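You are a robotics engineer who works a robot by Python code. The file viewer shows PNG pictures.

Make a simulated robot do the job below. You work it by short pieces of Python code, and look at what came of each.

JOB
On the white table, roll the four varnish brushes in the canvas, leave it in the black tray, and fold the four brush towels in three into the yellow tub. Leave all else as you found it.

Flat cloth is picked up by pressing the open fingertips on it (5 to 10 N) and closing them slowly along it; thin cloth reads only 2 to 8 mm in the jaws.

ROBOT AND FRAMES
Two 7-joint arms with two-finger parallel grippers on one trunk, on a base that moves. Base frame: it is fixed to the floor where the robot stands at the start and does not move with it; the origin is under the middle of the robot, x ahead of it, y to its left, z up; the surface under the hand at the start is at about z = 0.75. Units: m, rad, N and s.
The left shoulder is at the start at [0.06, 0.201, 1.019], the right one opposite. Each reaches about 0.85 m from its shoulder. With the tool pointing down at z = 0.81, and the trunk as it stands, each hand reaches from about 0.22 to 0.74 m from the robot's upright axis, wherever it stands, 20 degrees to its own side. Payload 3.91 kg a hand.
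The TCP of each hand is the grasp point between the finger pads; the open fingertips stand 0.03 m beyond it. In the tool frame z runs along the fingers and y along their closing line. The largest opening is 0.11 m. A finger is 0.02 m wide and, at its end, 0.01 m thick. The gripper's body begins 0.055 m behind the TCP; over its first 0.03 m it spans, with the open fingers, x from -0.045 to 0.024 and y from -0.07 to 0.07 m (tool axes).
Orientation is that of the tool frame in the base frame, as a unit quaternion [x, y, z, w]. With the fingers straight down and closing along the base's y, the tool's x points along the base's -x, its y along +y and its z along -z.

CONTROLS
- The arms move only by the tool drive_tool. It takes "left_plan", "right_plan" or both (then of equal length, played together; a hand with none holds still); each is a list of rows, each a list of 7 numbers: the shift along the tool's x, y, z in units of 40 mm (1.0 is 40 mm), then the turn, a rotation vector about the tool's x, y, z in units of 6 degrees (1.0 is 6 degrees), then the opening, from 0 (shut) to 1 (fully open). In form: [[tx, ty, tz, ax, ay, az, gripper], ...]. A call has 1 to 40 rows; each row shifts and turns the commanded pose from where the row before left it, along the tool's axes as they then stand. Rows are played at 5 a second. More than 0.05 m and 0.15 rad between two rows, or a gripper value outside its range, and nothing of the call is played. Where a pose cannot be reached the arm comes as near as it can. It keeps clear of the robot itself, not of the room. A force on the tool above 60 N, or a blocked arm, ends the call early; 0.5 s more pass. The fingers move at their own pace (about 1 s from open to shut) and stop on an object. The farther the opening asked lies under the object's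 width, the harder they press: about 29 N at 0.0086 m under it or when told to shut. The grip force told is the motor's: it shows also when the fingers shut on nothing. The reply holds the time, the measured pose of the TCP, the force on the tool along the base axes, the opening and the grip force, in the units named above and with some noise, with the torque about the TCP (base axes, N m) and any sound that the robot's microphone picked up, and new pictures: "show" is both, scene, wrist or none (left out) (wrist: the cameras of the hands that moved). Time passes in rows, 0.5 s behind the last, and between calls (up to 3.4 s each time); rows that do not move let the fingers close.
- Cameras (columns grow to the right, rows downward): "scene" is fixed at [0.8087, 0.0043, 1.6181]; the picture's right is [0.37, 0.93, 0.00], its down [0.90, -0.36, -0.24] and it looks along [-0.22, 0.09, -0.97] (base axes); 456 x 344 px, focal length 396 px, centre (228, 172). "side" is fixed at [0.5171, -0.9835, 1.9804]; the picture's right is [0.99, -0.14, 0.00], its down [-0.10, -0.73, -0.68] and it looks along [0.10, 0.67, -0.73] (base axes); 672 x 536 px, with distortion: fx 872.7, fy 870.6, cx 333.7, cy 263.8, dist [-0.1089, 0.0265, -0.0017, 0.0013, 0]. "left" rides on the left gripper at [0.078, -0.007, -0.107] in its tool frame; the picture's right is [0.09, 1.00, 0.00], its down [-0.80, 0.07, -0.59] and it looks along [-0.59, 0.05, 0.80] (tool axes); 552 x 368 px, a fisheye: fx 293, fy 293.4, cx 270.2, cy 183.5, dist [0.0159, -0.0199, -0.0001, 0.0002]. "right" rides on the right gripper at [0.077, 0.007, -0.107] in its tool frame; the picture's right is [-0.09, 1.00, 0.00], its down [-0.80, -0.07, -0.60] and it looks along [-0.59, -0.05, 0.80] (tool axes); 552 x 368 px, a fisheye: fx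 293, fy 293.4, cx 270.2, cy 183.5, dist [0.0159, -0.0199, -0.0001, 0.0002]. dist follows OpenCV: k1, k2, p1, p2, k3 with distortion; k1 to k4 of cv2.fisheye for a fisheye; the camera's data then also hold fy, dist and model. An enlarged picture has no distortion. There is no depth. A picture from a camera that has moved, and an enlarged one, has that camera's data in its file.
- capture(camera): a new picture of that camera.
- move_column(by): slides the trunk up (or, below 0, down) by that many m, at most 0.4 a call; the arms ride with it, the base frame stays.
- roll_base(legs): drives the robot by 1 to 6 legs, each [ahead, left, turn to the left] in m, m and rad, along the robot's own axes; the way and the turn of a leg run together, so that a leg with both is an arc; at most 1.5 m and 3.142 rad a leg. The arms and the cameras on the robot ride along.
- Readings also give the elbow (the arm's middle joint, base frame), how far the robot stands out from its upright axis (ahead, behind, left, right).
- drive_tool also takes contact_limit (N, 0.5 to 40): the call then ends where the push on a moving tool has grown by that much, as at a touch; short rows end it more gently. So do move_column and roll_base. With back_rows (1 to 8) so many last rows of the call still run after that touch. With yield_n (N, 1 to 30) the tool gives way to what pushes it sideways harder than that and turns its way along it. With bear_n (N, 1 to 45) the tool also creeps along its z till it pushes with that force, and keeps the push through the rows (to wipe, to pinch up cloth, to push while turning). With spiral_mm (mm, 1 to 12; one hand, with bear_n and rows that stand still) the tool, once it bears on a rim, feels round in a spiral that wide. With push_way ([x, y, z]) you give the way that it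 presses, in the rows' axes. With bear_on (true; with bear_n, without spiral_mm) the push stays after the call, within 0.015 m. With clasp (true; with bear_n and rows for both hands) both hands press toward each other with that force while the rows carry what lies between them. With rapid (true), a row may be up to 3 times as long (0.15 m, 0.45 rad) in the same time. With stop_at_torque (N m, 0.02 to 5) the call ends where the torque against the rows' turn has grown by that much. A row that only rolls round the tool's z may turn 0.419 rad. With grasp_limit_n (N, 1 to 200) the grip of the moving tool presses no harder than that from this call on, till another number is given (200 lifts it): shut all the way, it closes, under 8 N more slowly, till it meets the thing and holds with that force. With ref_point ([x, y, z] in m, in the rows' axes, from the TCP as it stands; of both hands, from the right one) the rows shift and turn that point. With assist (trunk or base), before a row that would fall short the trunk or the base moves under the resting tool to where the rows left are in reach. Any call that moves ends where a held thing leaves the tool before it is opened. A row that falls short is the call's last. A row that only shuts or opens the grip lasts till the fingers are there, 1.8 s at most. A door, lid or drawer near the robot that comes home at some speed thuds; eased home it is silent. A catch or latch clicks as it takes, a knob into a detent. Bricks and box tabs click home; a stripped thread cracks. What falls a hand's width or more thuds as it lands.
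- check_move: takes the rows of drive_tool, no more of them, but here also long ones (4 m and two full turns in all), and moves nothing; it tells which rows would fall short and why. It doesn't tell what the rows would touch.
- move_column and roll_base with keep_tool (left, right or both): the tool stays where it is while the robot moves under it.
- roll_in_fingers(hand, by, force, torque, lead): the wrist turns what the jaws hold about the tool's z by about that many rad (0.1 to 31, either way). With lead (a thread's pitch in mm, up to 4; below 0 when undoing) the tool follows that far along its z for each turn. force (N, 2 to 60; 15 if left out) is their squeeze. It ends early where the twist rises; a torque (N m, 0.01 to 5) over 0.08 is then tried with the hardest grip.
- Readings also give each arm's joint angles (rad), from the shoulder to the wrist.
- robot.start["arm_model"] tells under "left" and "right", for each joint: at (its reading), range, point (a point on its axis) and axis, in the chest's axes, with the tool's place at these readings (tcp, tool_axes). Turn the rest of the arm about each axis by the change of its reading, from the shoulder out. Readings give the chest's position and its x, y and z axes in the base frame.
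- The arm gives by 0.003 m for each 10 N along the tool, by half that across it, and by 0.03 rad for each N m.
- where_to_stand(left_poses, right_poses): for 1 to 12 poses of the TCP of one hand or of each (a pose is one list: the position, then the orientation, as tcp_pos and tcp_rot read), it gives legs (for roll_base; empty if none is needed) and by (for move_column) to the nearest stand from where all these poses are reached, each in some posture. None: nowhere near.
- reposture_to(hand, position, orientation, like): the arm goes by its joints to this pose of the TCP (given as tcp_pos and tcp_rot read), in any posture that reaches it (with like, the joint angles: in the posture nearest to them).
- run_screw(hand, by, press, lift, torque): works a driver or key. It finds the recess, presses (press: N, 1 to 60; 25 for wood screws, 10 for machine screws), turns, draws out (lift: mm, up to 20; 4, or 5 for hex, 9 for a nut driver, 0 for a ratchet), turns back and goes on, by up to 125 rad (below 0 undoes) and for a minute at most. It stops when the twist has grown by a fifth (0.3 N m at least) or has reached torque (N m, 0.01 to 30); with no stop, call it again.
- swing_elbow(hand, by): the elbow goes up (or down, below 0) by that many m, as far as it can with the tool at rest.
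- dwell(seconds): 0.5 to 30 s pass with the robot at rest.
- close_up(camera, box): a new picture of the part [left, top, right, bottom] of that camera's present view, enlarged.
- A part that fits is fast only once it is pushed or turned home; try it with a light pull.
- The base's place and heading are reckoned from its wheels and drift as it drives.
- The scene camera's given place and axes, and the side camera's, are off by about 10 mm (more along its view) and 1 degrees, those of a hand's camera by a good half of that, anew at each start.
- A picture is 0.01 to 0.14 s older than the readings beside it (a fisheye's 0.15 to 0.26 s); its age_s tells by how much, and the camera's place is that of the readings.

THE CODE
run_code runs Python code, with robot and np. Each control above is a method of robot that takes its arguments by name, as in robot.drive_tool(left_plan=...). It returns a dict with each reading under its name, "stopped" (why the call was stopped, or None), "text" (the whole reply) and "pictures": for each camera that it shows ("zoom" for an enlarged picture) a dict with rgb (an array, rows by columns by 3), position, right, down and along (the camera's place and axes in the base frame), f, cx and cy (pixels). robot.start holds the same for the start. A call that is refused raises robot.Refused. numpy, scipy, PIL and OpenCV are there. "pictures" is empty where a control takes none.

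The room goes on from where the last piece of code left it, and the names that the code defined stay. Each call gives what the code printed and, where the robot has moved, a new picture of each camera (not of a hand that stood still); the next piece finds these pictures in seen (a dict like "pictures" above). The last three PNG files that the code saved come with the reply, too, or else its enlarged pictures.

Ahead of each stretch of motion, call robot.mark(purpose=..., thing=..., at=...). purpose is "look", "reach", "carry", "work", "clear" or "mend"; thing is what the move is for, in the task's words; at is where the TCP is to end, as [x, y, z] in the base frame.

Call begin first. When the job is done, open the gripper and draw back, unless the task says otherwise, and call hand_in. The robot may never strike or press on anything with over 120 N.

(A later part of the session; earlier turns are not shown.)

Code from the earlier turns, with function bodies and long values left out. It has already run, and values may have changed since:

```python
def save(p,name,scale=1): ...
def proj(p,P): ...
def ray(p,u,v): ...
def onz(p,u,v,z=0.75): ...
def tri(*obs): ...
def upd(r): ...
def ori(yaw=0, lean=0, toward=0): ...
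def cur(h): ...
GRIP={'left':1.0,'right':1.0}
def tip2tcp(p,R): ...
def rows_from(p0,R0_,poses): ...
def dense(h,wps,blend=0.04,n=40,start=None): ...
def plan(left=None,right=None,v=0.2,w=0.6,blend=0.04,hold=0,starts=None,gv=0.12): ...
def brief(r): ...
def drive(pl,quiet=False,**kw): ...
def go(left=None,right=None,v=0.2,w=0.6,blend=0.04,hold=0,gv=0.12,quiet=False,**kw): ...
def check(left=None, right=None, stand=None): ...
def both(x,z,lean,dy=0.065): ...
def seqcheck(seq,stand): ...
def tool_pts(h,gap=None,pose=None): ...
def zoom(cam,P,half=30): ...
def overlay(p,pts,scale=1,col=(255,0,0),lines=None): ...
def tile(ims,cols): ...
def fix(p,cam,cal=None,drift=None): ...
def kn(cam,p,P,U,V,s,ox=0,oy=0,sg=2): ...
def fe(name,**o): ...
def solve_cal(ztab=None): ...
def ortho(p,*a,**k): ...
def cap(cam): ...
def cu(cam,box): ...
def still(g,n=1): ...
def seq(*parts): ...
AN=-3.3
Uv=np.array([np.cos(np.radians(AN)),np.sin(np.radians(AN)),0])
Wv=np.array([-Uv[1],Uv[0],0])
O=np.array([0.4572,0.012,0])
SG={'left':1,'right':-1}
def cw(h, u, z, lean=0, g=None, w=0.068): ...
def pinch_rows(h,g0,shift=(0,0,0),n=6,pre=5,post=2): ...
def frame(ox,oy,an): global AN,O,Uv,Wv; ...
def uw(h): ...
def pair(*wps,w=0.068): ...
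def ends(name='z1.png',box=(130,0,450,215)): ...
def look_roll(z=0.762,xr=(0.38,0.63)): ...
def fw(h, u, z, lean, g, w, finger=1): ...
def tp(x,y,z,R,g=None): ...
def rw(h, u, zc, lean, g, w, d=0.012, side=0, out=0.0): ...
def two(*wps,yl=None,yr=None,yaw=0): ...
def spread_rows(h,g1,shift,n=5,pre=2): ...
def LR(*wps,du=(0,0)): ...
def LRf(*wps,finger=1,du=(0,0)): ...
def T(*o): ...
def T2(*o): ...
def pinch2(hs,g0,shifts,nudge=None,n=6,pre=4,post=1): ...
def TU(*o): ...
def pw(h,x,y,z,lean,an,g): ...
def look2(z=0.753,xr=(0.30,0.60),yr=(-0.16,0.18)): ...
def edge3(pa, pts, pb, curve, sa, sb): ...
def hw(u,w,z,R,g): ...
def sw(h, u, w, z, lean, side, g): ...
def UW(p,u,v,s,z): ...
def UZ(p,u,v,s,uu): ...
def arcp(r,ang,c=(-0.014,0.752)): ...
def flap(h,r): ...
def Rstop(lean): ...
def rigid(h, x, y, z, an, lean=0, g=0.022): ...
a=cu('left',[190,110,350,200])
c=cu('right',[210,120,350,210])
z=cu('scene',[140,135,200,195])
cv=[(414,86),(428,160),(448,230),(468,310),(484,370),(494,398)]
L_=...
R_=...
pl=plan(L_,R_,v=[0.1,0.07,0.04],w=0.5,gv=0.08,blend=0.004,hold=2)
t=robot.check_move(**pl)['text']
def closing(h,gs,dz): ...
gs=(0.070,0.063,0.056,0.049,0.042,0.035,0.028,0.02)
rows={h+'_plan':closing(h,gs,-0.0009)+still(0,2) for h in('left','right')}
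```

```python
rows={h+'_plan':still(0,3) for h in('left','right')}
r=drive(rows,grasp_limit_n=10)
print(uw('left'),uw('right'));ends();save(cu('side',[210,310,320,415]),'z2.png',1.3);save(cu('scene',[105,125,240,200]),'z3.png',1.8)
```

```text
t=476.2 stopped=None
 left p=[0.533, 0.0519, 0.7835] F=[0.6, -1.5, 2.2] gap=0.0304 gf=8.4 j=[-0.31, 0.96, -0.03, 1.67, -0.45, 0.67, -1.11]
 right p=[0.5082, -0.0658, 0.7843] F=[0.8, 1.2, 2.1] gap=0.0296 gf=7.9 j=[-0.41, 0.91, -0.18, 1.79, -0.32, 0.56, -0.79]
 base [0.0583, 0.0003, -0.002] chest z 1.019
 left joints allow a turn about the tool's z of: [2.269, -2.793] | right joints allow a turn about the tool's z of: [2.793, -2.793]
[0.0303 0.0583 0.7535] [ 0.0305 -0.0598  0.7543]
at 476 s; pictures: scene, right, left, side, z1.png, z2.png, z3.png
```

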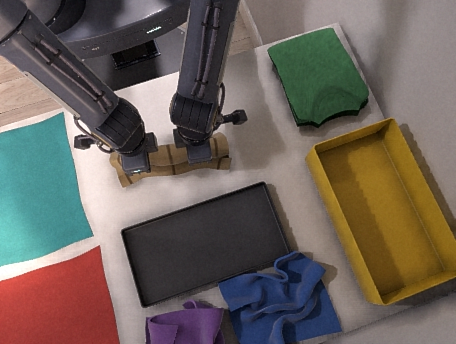

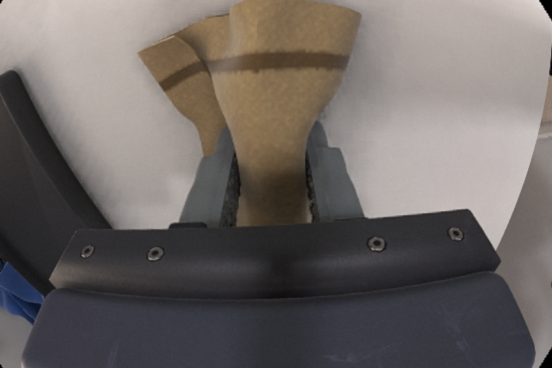

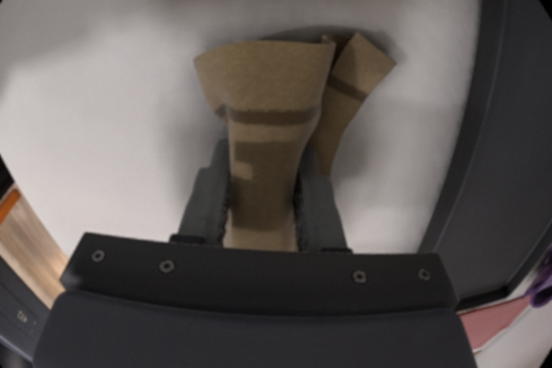

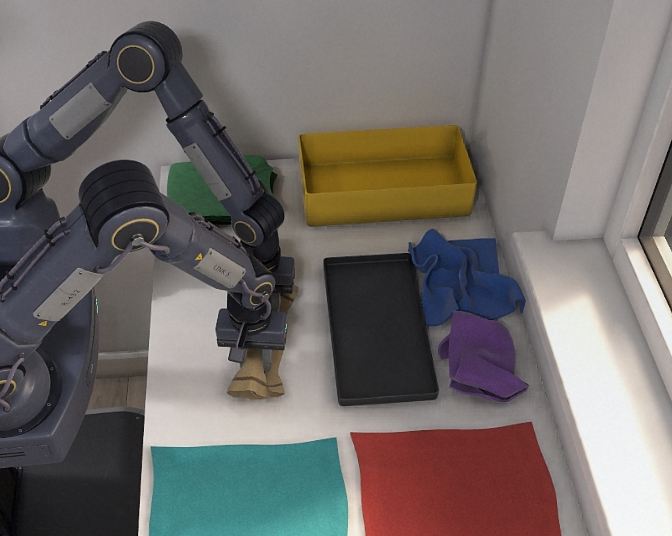

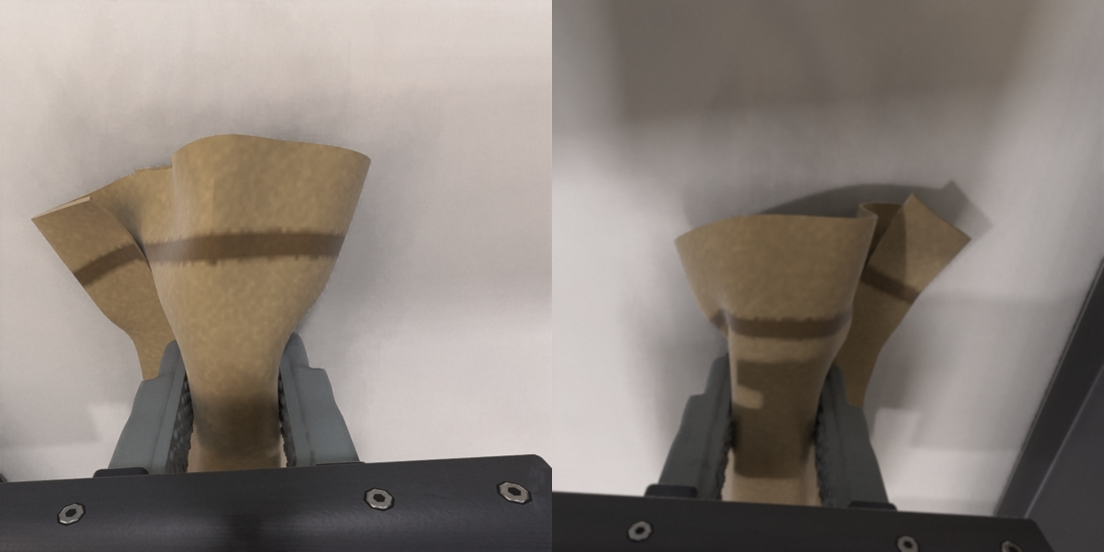

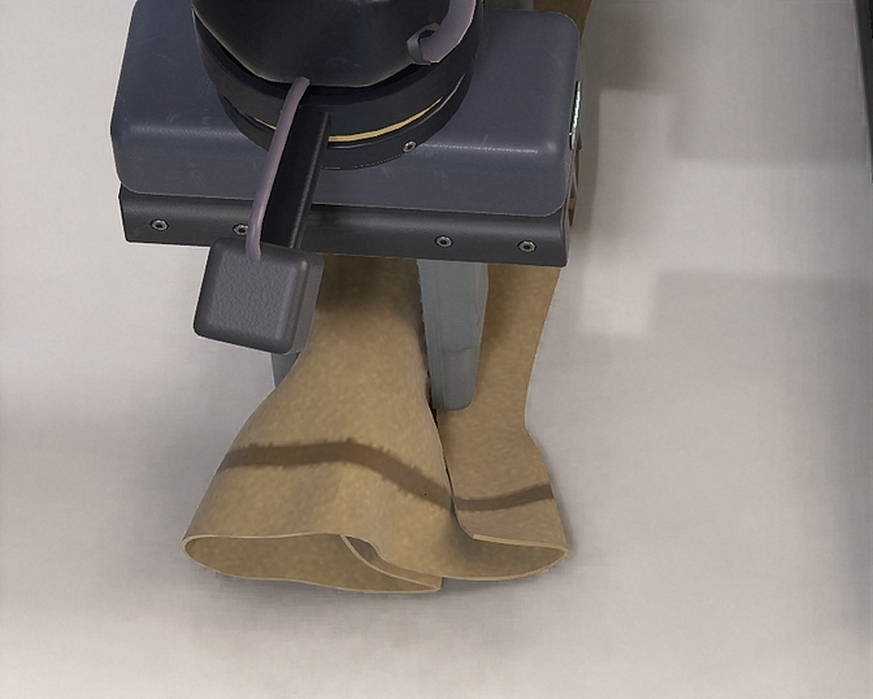

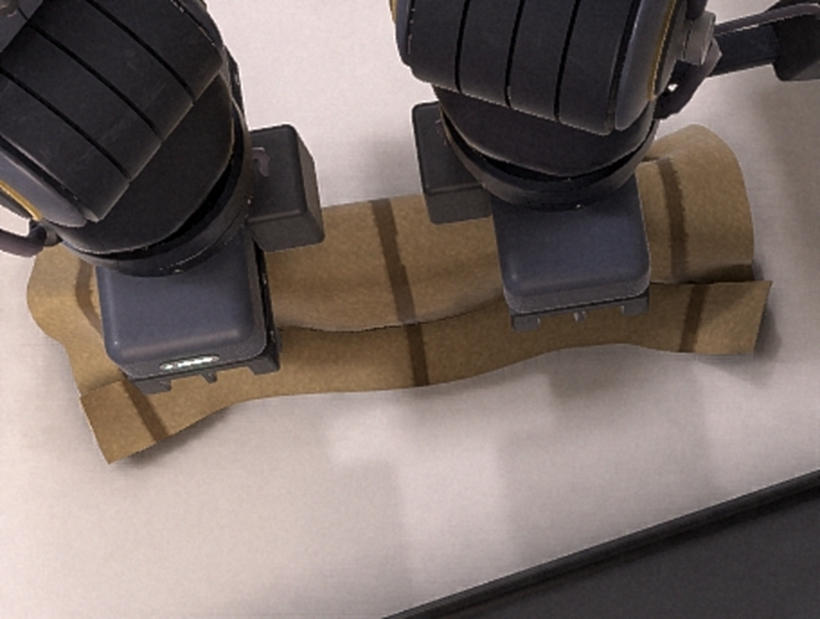

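```python
GRIP['left']=GRIP['right']=0
P0={h:cur(h) for h in('left','right')}
C0=O+0.0304*Uv-0.001*Wv+[0,0,0.7539]; AN0=AN; W0=Wv.copy()
wps=[(C0[0]+0.002,C0[1],0.780,-12,0,0),(C0[0]+0.012,C0[1]+0.002,0.825,-9,0,0)]
L_=[rigid('left',*q) for q in wps];R_=[rigid('right',*q) for q in wps]
pl=plan(L_,R_,v=[0.04,0.07],blend=0.01,hold=2)
t=robot.check_move(**pl)['text'];print(t,len(pl['right_plan']));assert 'every row' in t
robot.mark(purpose='carry',thing='canvas',at=[float(x) for x in R_[-1][0]])
r=drive(pl)
ends();save(cu('side',[210,280,330,415]),'z2.png',1.3);save(cu('scene',[105,115,240,200]),'z3.png',1.8)
```

```text
every row is in reach 10
t=478.5 stopped=stopped in row 8 (left hand): the held thing left the tool; the commanded pose is now the measured one
 left p=[0.5404, 0.054, 0.8511] F=[0.2, 0.1, 0.2] gap=0.0092 gf=0.1 j=[-0.33, 0.82, 0.0, 1.64, -0.41, 0.83, -1.1]
 right p=[0.5221, -0.0642, 0.8514] F=[0.2, -0.2, -0.1] gap=0.0088 gf=0.2 j=[-0.42, 0.78, -0.13, 1.73, -0.31, 0.76, -0.85]
 base [0.0583, 0.0003, -0.002] chest z 1.019
 left joints allow a turn about the tool's z of: [2.269, -2.793] | right joints allow a turn about the tool's z of: [2.793, -2.618] | stopped in row 8 (left hand): the held thing left the tool; the commanded pose is now the measured one
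at 479 s; pictures: scene, right, left, side, z1.png, z2.png, z3.png
```

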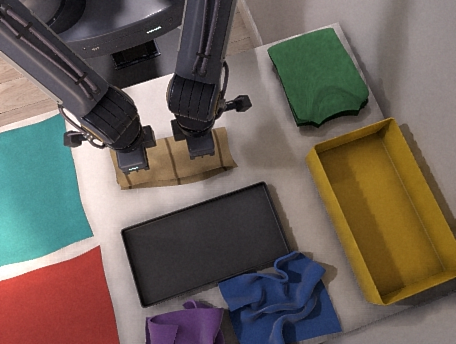

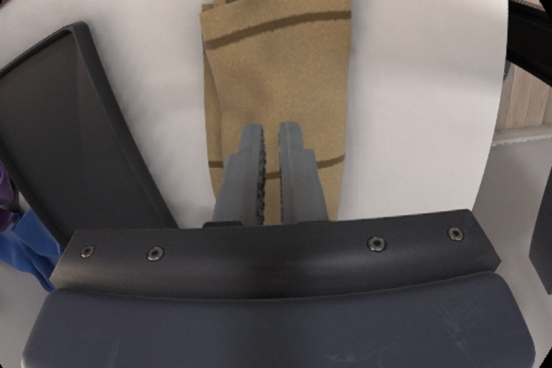

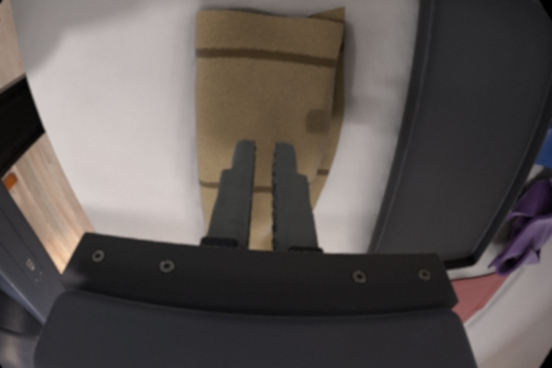

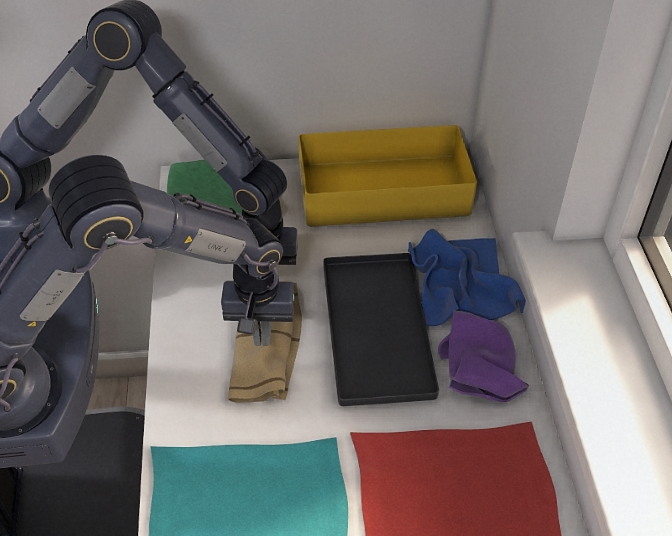

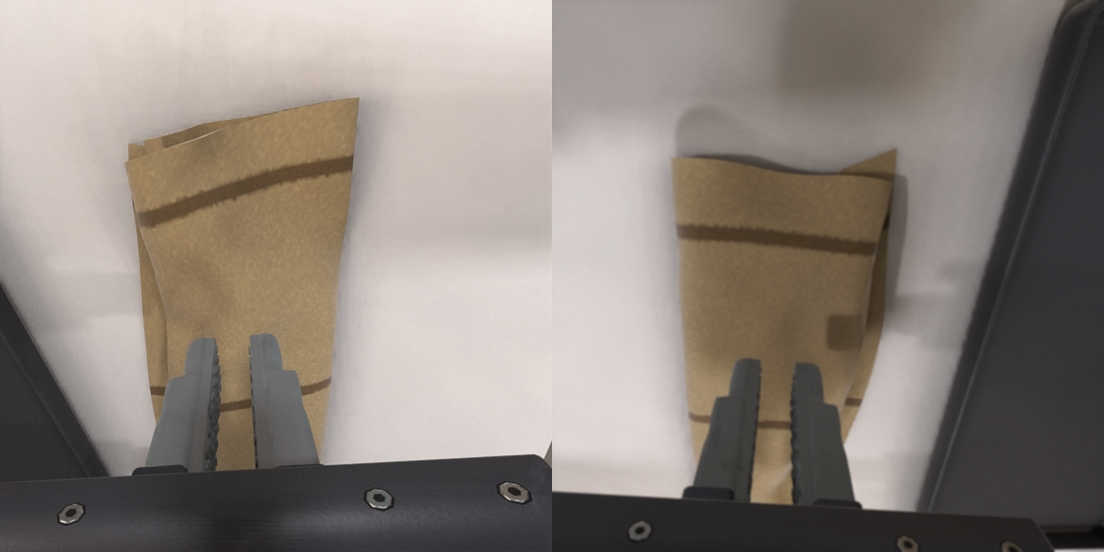

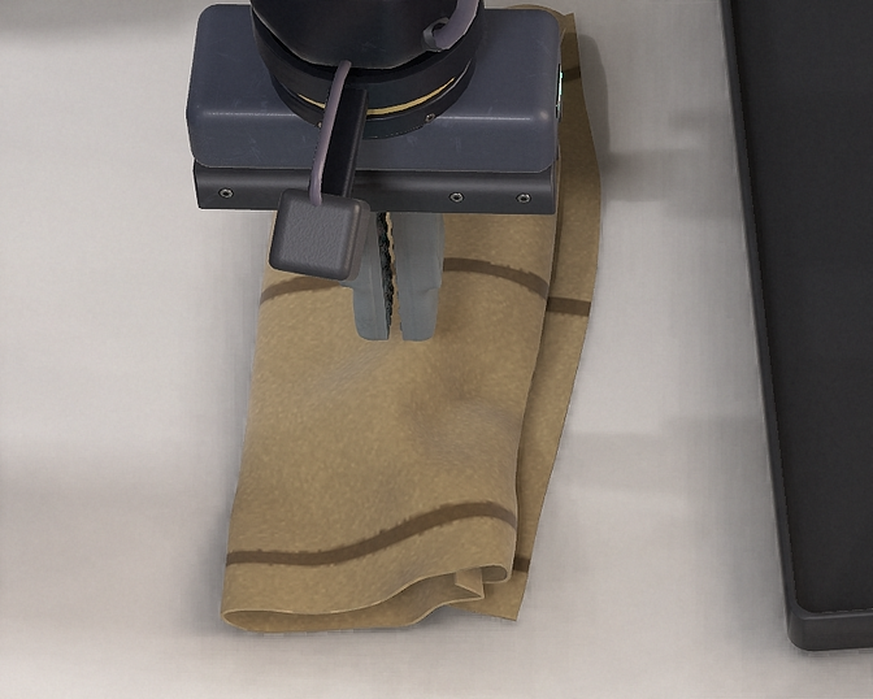

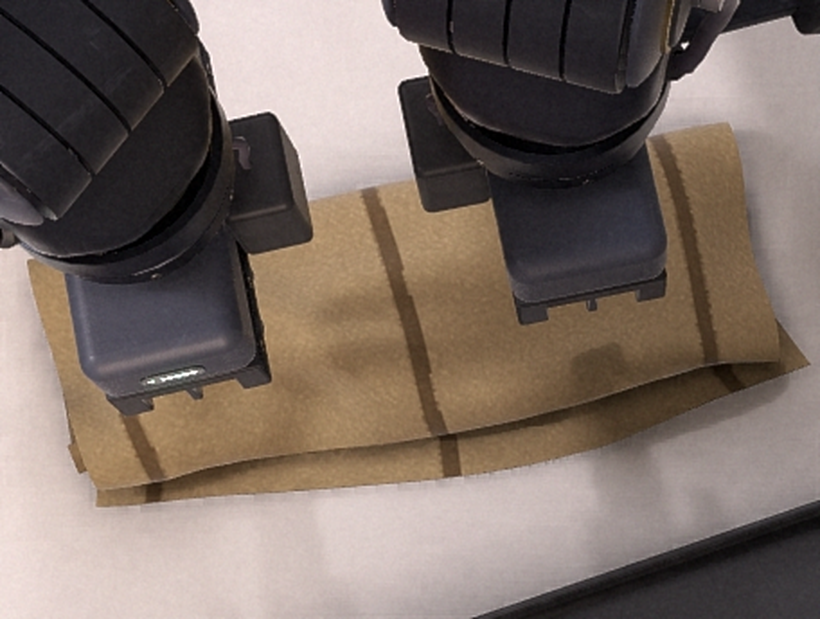

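```python
GRIP['left']=GRIP['right']=0
look2(0.753,(0.42,0.66),(-0.17,0.17))
a=cu('left',[180,0,370,240]);c=cu('right',[180,0,370,235]);save(a,'z2.png',1.6);save(c,'z3.png',1.6)
```

```text
at 479 s; pictures: z1.png, z2.png, z3.png
```

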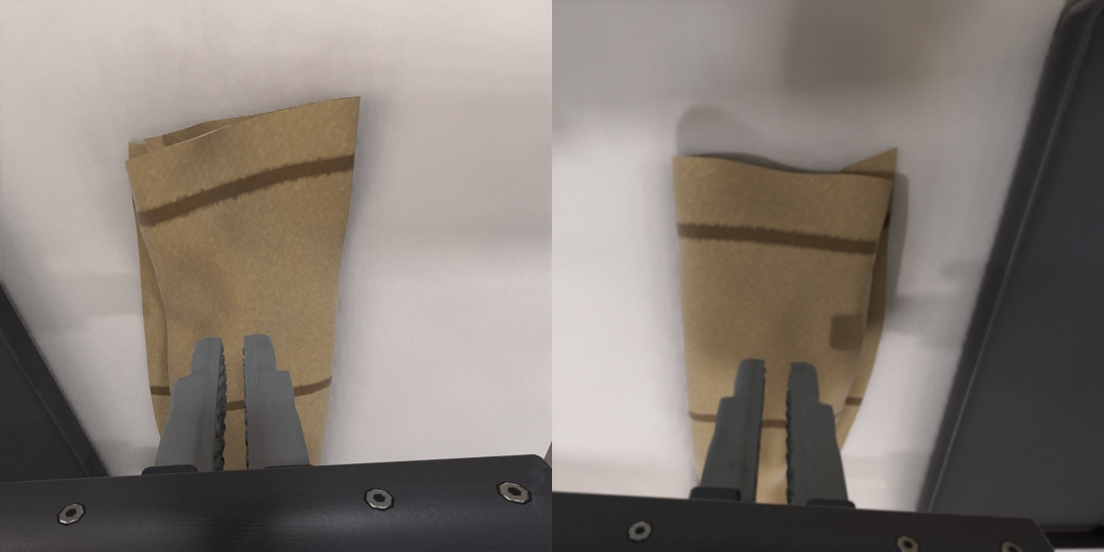

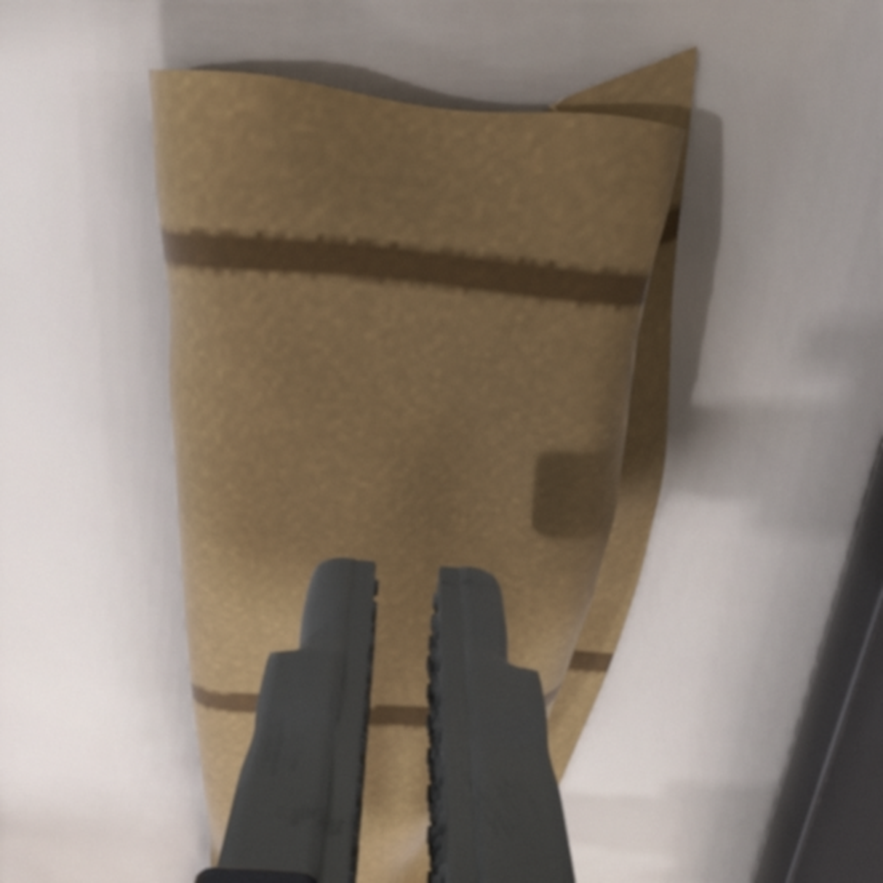

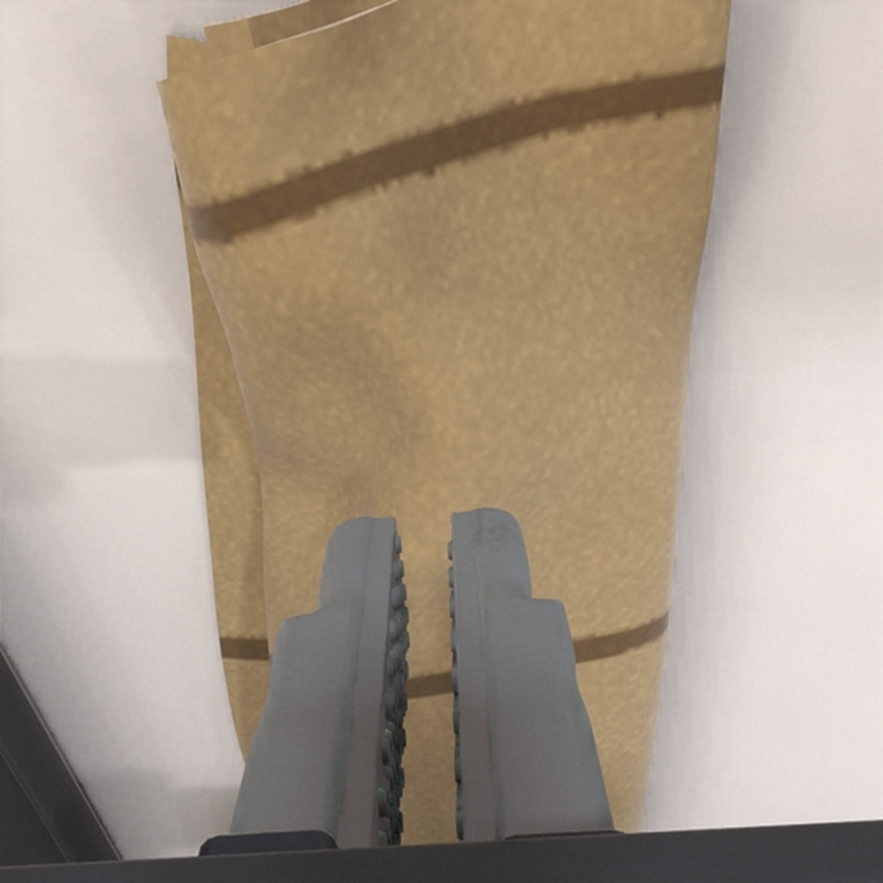

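View /workdir/runs/start0/o1.png

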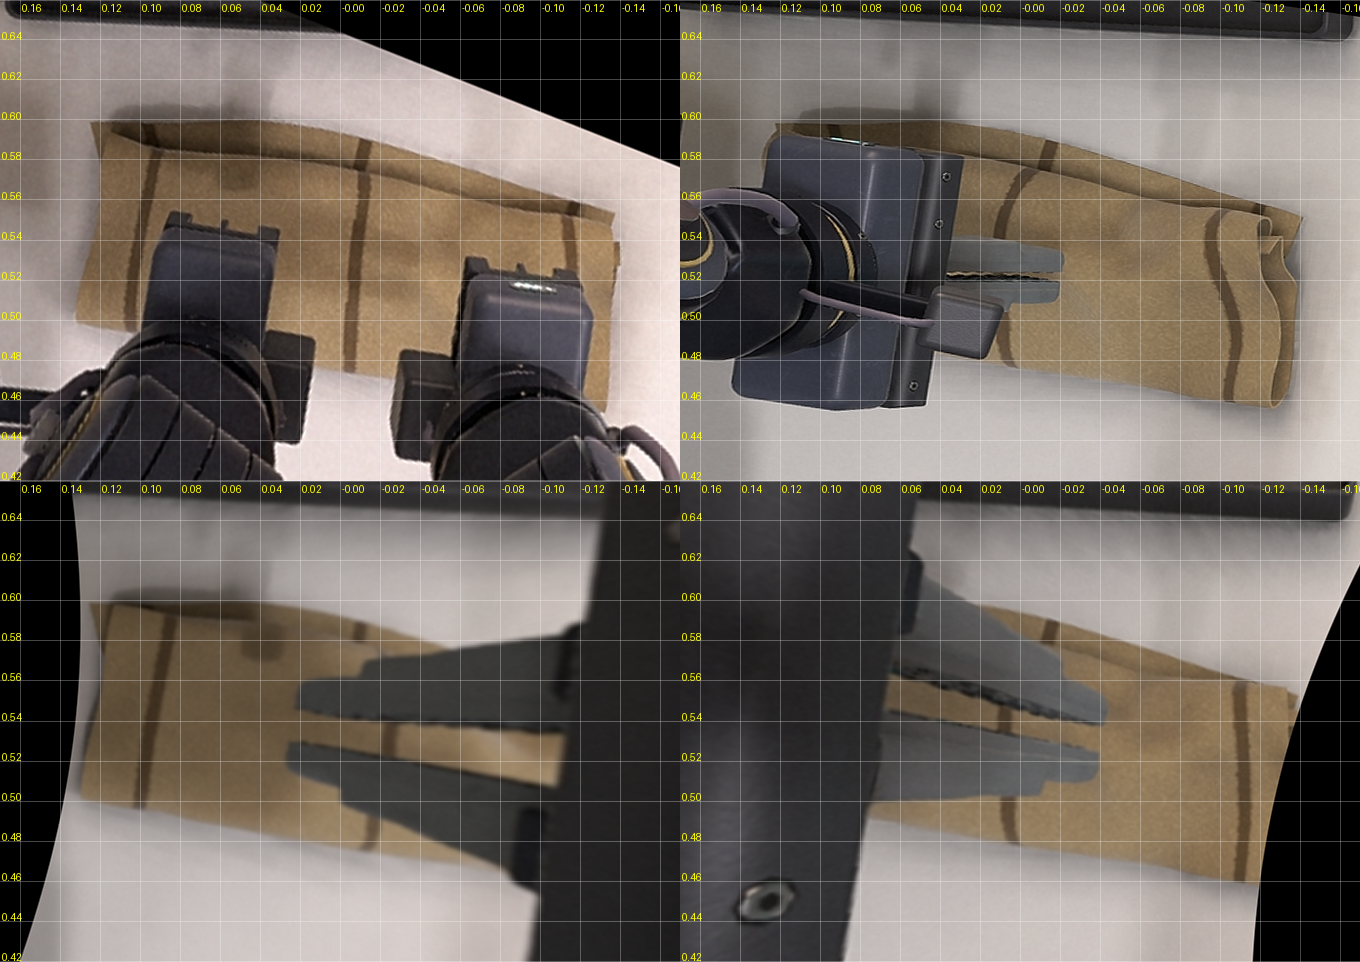

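```python
L_=[sw('left',0.092,0.057,0.80,-4,3,0.0),sw('left',0.097,0.057,0.78,-4,3,0.0),sw('left',0.0955,0.057,0.755,-4,2,0.0)]
R_=[sw('right',0.092,-0.059,0.80,-4,3,0.0),sw('right',0.096,-0.059,0.78,-4,3,0.0),sw('right',0.0945,-0.059,0.755,-4,2,0.0)]
pl=plan(L_,R_,v=[0.12,0.08,0.04],blend=0.008,hold=0)
t=robot.check_move(**pl)['text'];print(t,len(pl['right_plan']));assert 'every row' in t
robot.mark(purpose='mend',thing='canvas',at=[float(x) for x in sw('right',0.125,-0.059,0.752,-4,2,0.0)[0]])
r=drive(pl,quiet=True,grasp_limit_n=200)
def slide(h,d,n,g0,g1=None,pre=3,dz0=0.0):
    p,R=cur(h);t=R.inv().apply(np.asarray(d,float))/0.04/n;t0=R.inv().apply([0,0,dz0])/0.04;g1=g0 if g1 is None else g1
    return [[float(t0[0]),float(t0[1]),float(t0[2]),0,0,0,float(g0/0.11)]]+still(g0,pre-1)+[[float(t[0]),float(t[1]),float(t[2]),0,0,0,float((g0+(g1-g0)*(i+1)/n)/0.11)] for i in range(n)]
r=drive({h+'_plan':slide(h,Uv*0.030,6,0.0,dz0=-0.002) for h in('left','right')},bear_n=3.5)
print(uw('left'),uw('right'));look2(0.753,(0.42,0.66),(-0.17,0.17))
```

```text
every row is in reach 8
t=483.1 stopped=None
 left p=[0.6243, 0.0311, 0.7825] F=[-0.8, 0.3, 3.0] gap=0.0000 gf=22.1 j=[-0.27, 1.11, 0.01, 1.3, -0.45, 0.8, -1.18]
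 right p=[0.5984, -0.0849, 0.7822] F=[-0.8, 0.3, 3.4] gap=0.0000 gf=0.1 j=[-0.3, 1.01, -0.16, 1.5, -0.34, 0.67, -0.88]
 base [0.0583, 0.0003, -0.002] chest z 1.019
 left joints allow a turn about the tool's z of: [2.094, -2.618] | right joints allow a turn about the tool's z of: [2.793, -2.618]
[0.1259 0.0572 0.7526] [ 0.1247 -0.0597  0.7523]
at 483 s; pictures: scene, right, left, side, o1.png, z1.png
```

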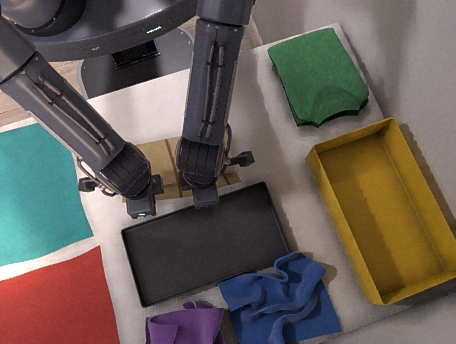

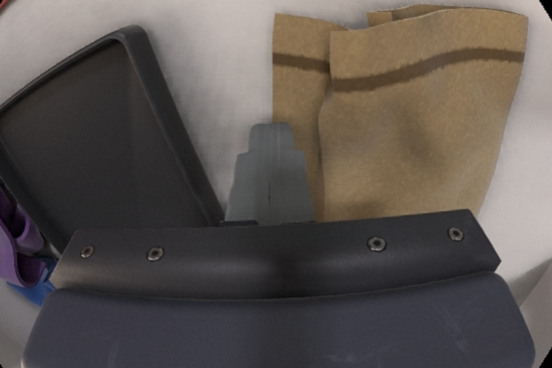

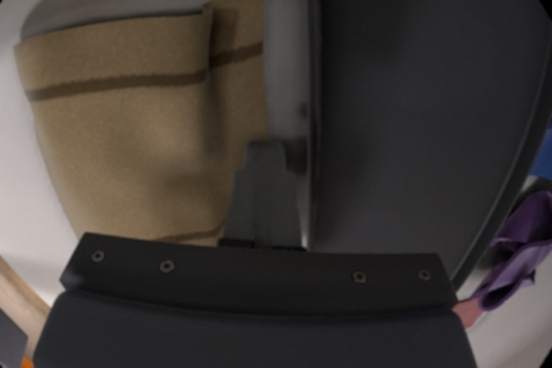

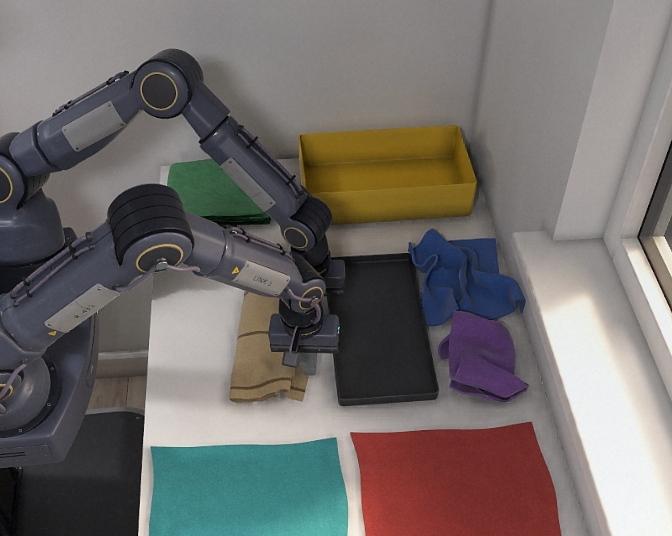

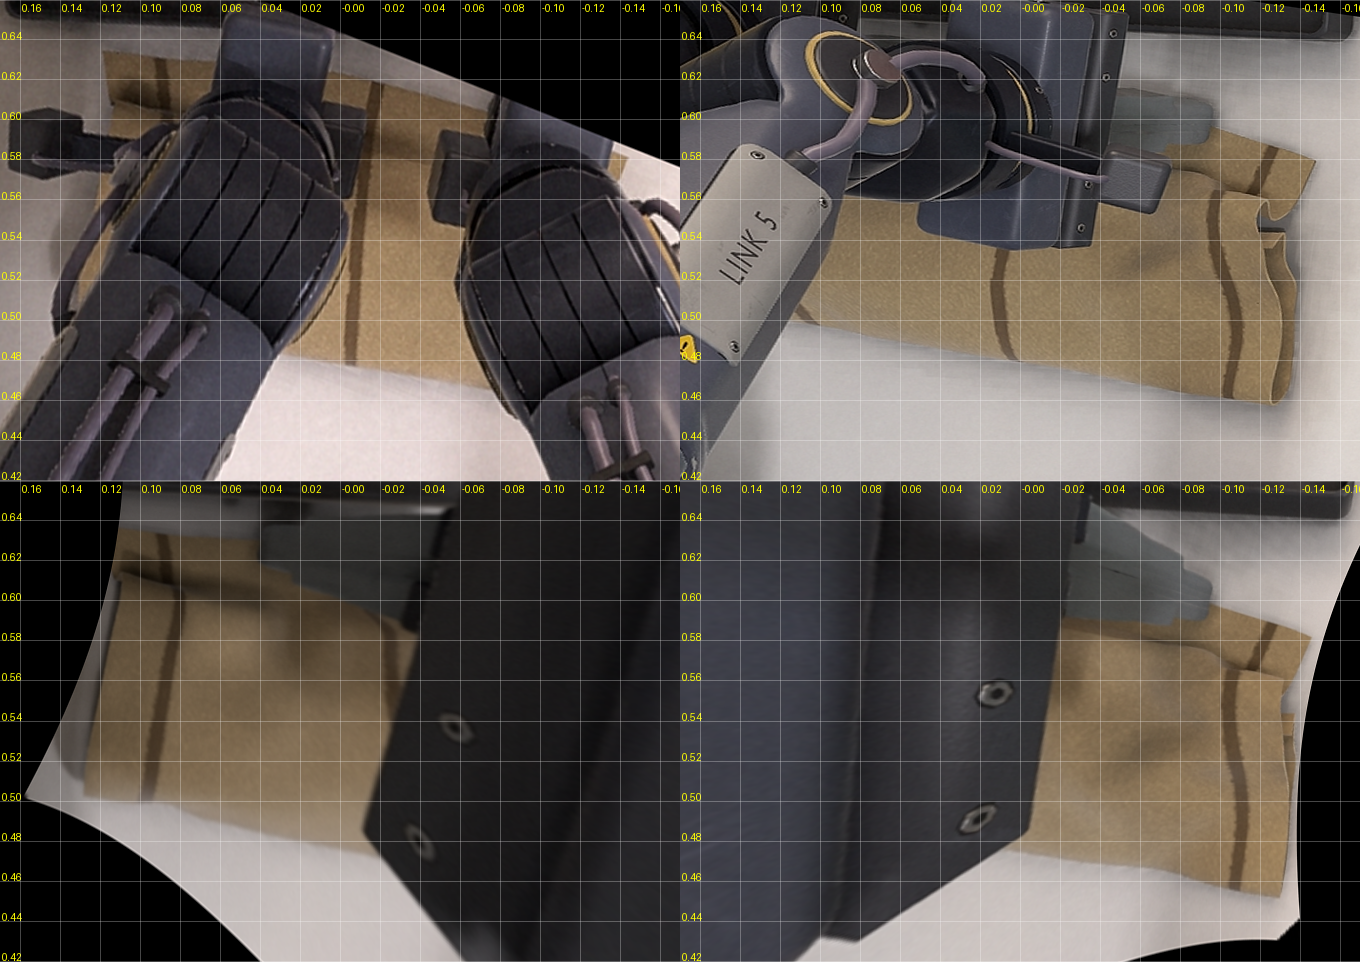

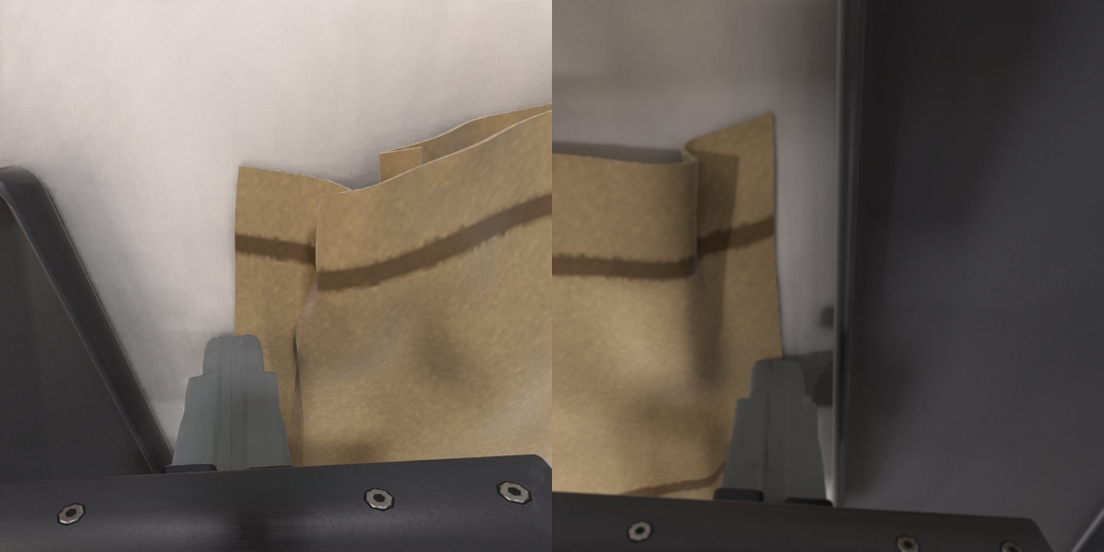

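```python
import inspect
print(uw('left'),uw('right'),GRIP)
look2(0.752,(0.35,0.75),(-0.2,0.2))
p=cap('scene'); save(p,'sc.png',2)
```

```text
[0.1259 0.0572 0.7526] [ 0.1247 -0.0597  0.7523] {'left': 0.0, 'right': 0.0}
at 483 s; pictures: o1.png, z1.png, sc.png
```

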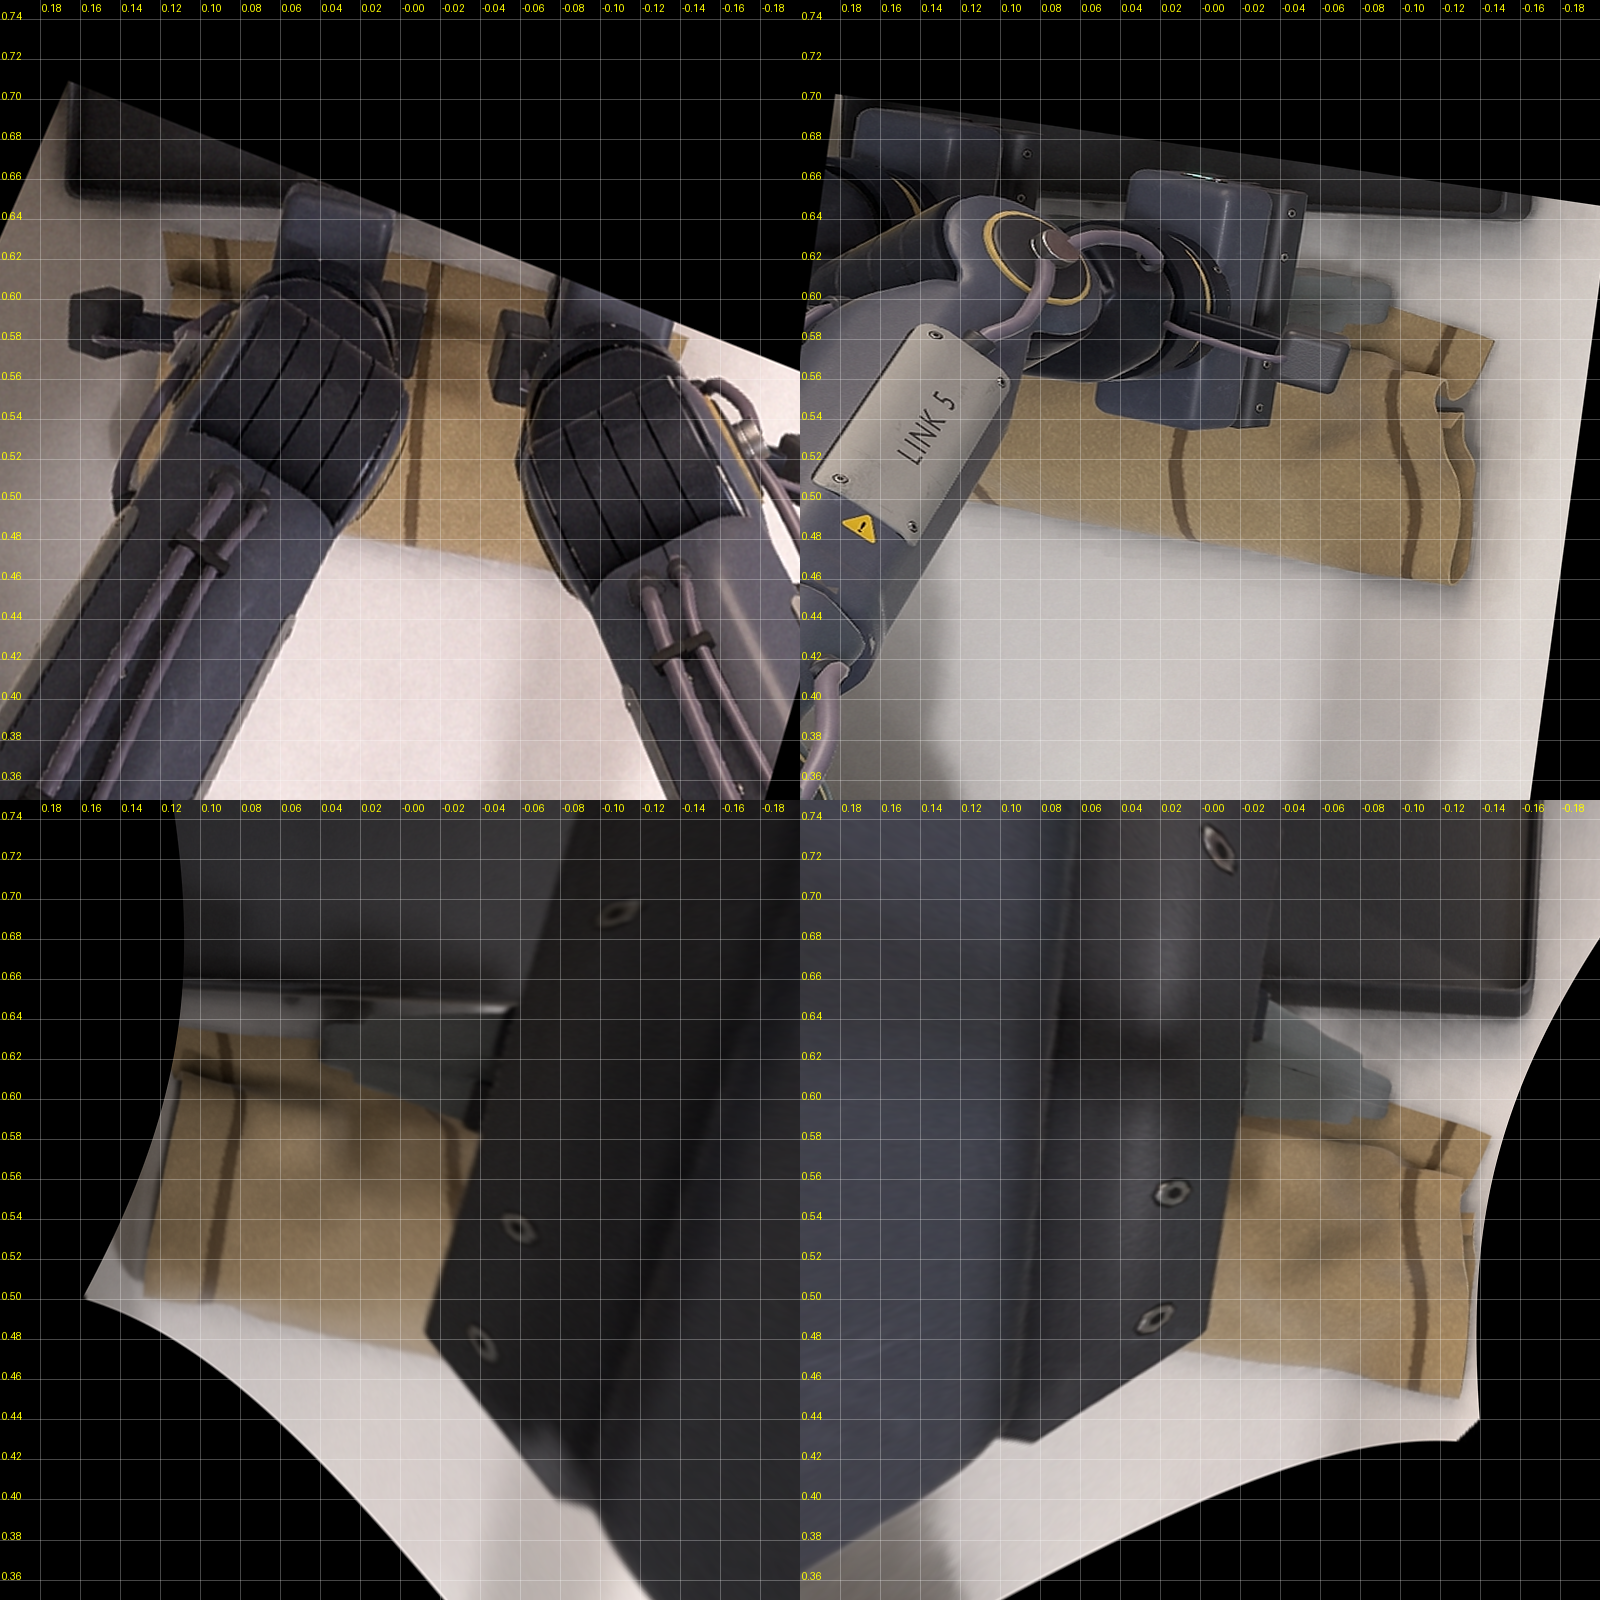

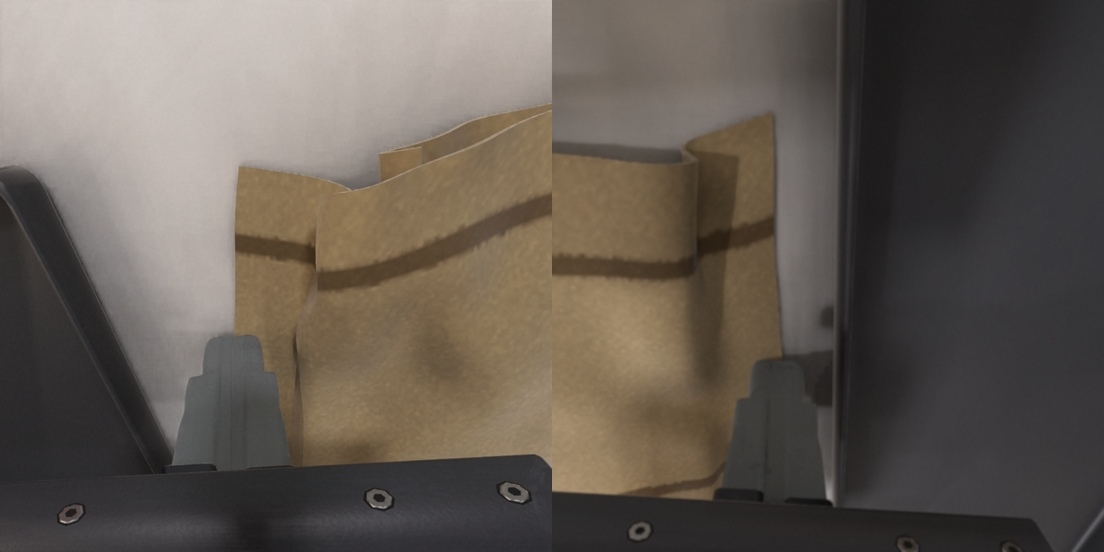

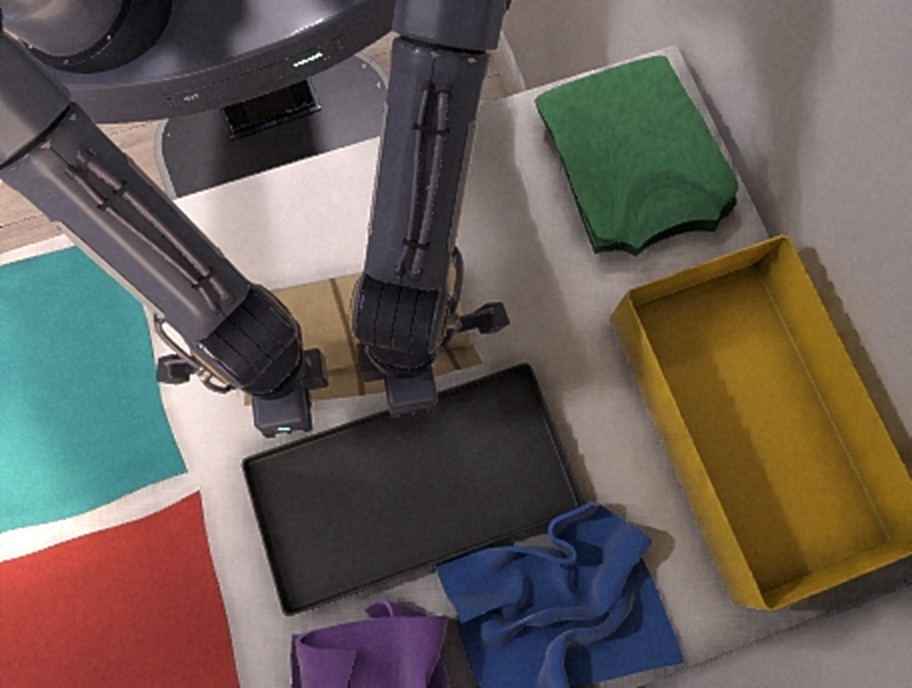

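```python
np.set_printoptions(precision=4,suppress=True,linewidth=160)
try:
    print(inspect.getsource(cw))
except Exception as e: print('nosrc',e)
print(O,Uv,Wv,AN)
for h in ('left','right'):
    p,R,g=sw(h,0.1,0.05,0.76,20,0,0.03); print(h,p,R.as_matrix().T,g)
    p,R,g=sw(h,0.1,0.05,0.76,0,20,0.03); print(h,'side',p,R.as_matrix().T,g)
    print(cur(h))
print(np.array(pinch2(('left','right'),0.036,{h:-0.018*Uv for h in ('left','right')})['left_plan']))
print(np.array(slide('left',0.02*Uv,4,0.0)))
print(np.array(spread_rows('left',0.036,0.018*Uv)))
print(SG)
import dis
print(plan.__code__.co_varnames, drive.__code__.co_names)
```

```text
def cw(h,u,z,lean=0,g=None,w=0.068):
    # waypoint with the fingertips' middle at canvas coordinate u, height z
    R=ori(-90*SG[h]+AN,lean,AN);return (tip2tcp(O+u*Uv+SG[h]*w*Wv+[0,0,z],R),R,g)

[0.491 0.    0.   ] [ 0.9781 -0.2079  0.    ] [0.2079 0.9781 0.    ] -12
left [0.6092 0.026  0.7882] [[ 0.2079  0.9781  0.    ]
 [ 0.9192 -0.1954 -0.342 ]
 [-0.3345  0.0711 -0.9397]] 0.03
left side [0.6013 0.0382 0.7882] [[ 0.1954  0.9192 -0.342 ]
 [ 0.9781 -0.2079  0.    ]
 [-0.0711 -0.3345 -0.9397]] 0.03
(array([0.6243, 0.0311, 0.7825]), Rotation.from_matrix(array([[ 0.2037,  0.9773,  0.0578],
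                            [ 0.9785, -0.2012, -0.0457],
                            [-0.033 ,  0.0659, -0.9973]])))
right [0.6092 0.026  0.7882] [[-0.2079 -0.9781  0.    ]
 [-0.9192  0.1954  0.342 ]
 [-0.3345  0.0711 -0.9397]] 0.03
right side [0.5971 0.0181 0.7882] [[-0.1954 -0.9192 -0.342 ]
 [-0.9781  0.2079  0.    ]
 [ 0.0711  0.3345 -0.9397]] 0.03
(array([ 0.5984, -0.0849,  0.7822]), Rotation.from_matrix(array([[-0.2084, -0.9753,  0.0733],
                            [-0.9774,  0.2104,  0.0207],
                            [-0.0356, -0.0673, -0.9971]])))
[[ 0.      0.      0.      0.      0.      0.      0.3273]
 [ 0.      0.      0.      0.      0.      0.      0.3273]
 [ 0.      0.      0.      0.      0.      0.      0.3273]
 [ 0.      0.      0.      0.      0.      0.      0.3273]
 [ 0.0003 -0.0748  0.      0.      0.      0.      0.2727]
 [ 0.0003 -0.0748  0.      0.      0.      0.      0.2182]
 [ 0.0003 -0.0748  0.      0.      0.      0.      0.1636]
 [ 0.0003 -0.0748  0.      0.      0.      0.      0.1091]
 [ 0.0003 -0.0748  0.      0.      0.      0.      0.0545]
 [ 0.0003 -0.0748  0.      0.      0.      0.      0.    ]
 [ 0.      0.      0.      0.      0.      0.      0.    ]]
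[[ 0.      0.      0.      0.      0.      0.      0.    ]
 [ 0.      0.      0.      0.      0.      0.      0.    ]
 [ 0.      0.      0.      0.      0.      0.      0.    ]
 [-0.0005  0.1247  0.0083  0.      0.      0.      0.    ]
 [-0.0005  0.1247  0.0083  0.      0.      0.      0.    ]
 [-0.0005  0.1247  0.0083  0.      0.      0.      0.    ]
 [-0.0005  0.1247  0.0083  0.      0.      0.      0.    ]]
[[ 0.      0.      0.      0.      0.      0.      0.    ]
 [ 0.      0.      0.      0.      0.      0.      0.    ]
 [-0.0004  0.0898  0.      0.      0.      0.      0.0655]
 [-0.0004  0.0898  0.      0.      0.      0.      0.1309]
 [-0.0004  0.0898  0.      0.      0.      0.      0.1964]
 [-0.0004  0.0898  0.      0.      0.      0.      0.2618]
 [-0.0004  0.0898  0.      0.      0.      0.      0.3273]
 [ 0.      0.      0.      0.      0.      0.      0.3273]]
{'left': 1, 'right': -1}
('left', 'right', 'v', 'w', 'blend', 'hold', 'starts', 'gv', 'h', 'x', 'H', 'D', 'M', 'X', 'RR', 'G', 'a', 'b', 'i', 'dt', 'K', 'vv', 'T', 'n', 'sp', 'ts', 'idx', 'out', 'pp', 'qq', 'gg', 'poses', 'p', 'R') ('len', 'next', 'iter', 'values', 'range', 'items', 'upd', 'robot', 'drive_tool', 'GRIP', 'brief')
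at 483 s; pictures: none, as the robot has not moved
```

```python
E={'left':0.127,'right':0.124}
wp={h:[cw(h,E[h]-0.004,0.767,-2,0.006,0.060),cw(h,E[h]-0.026,0.769,0,0.036,0.065),cw(h,E[h]-0.026,0.756,0,0.036,0.065)] for h in E}
pl=plan(wp['left'],wp['right'],v=0.06,blend=0.008,gv=0.08)
t=robot.check_move(**pl)['text'];assert 'every row' in t.lower(),t
robot.mark(purpose='mend',thing='canvas',at=[float(x) for x in wp['left'][-1][0]])
r=drive(pl)
print(uw('left'),uw('right'))
ends()
```

```text
t=484.7 stopped=None
 left p=[0.6029, 0.0429, 0.785] F=[0.2, 0.3, 0.1] gap=0.0358 gf=0.0 j=[-0.28, 1.08, -0.0, 1.36, -0.45, 0.85, -1.18]
 right p=[0.5729, -0.0836, 0.7855] F=[0.3, 0.1, 0.3] gap=0.0358 gf=0.0 j=[-0.32, 0.98, -0.15, 1.55, -0.33, 0.72, -0.86]
 base [0.0583, 0.0003, -0.002] chest z 1.019
 left joints allow a turn about the tool's z of: [2.094, -5.061] | right joints allow a turn about the tool's z of: [4.887, -2.618]
[0.1006 0.0652 0.755 ] [ 0.0976 -0.0647  0.7555]
at 485 s; pictures: scene, right, left, side, z1.png
```

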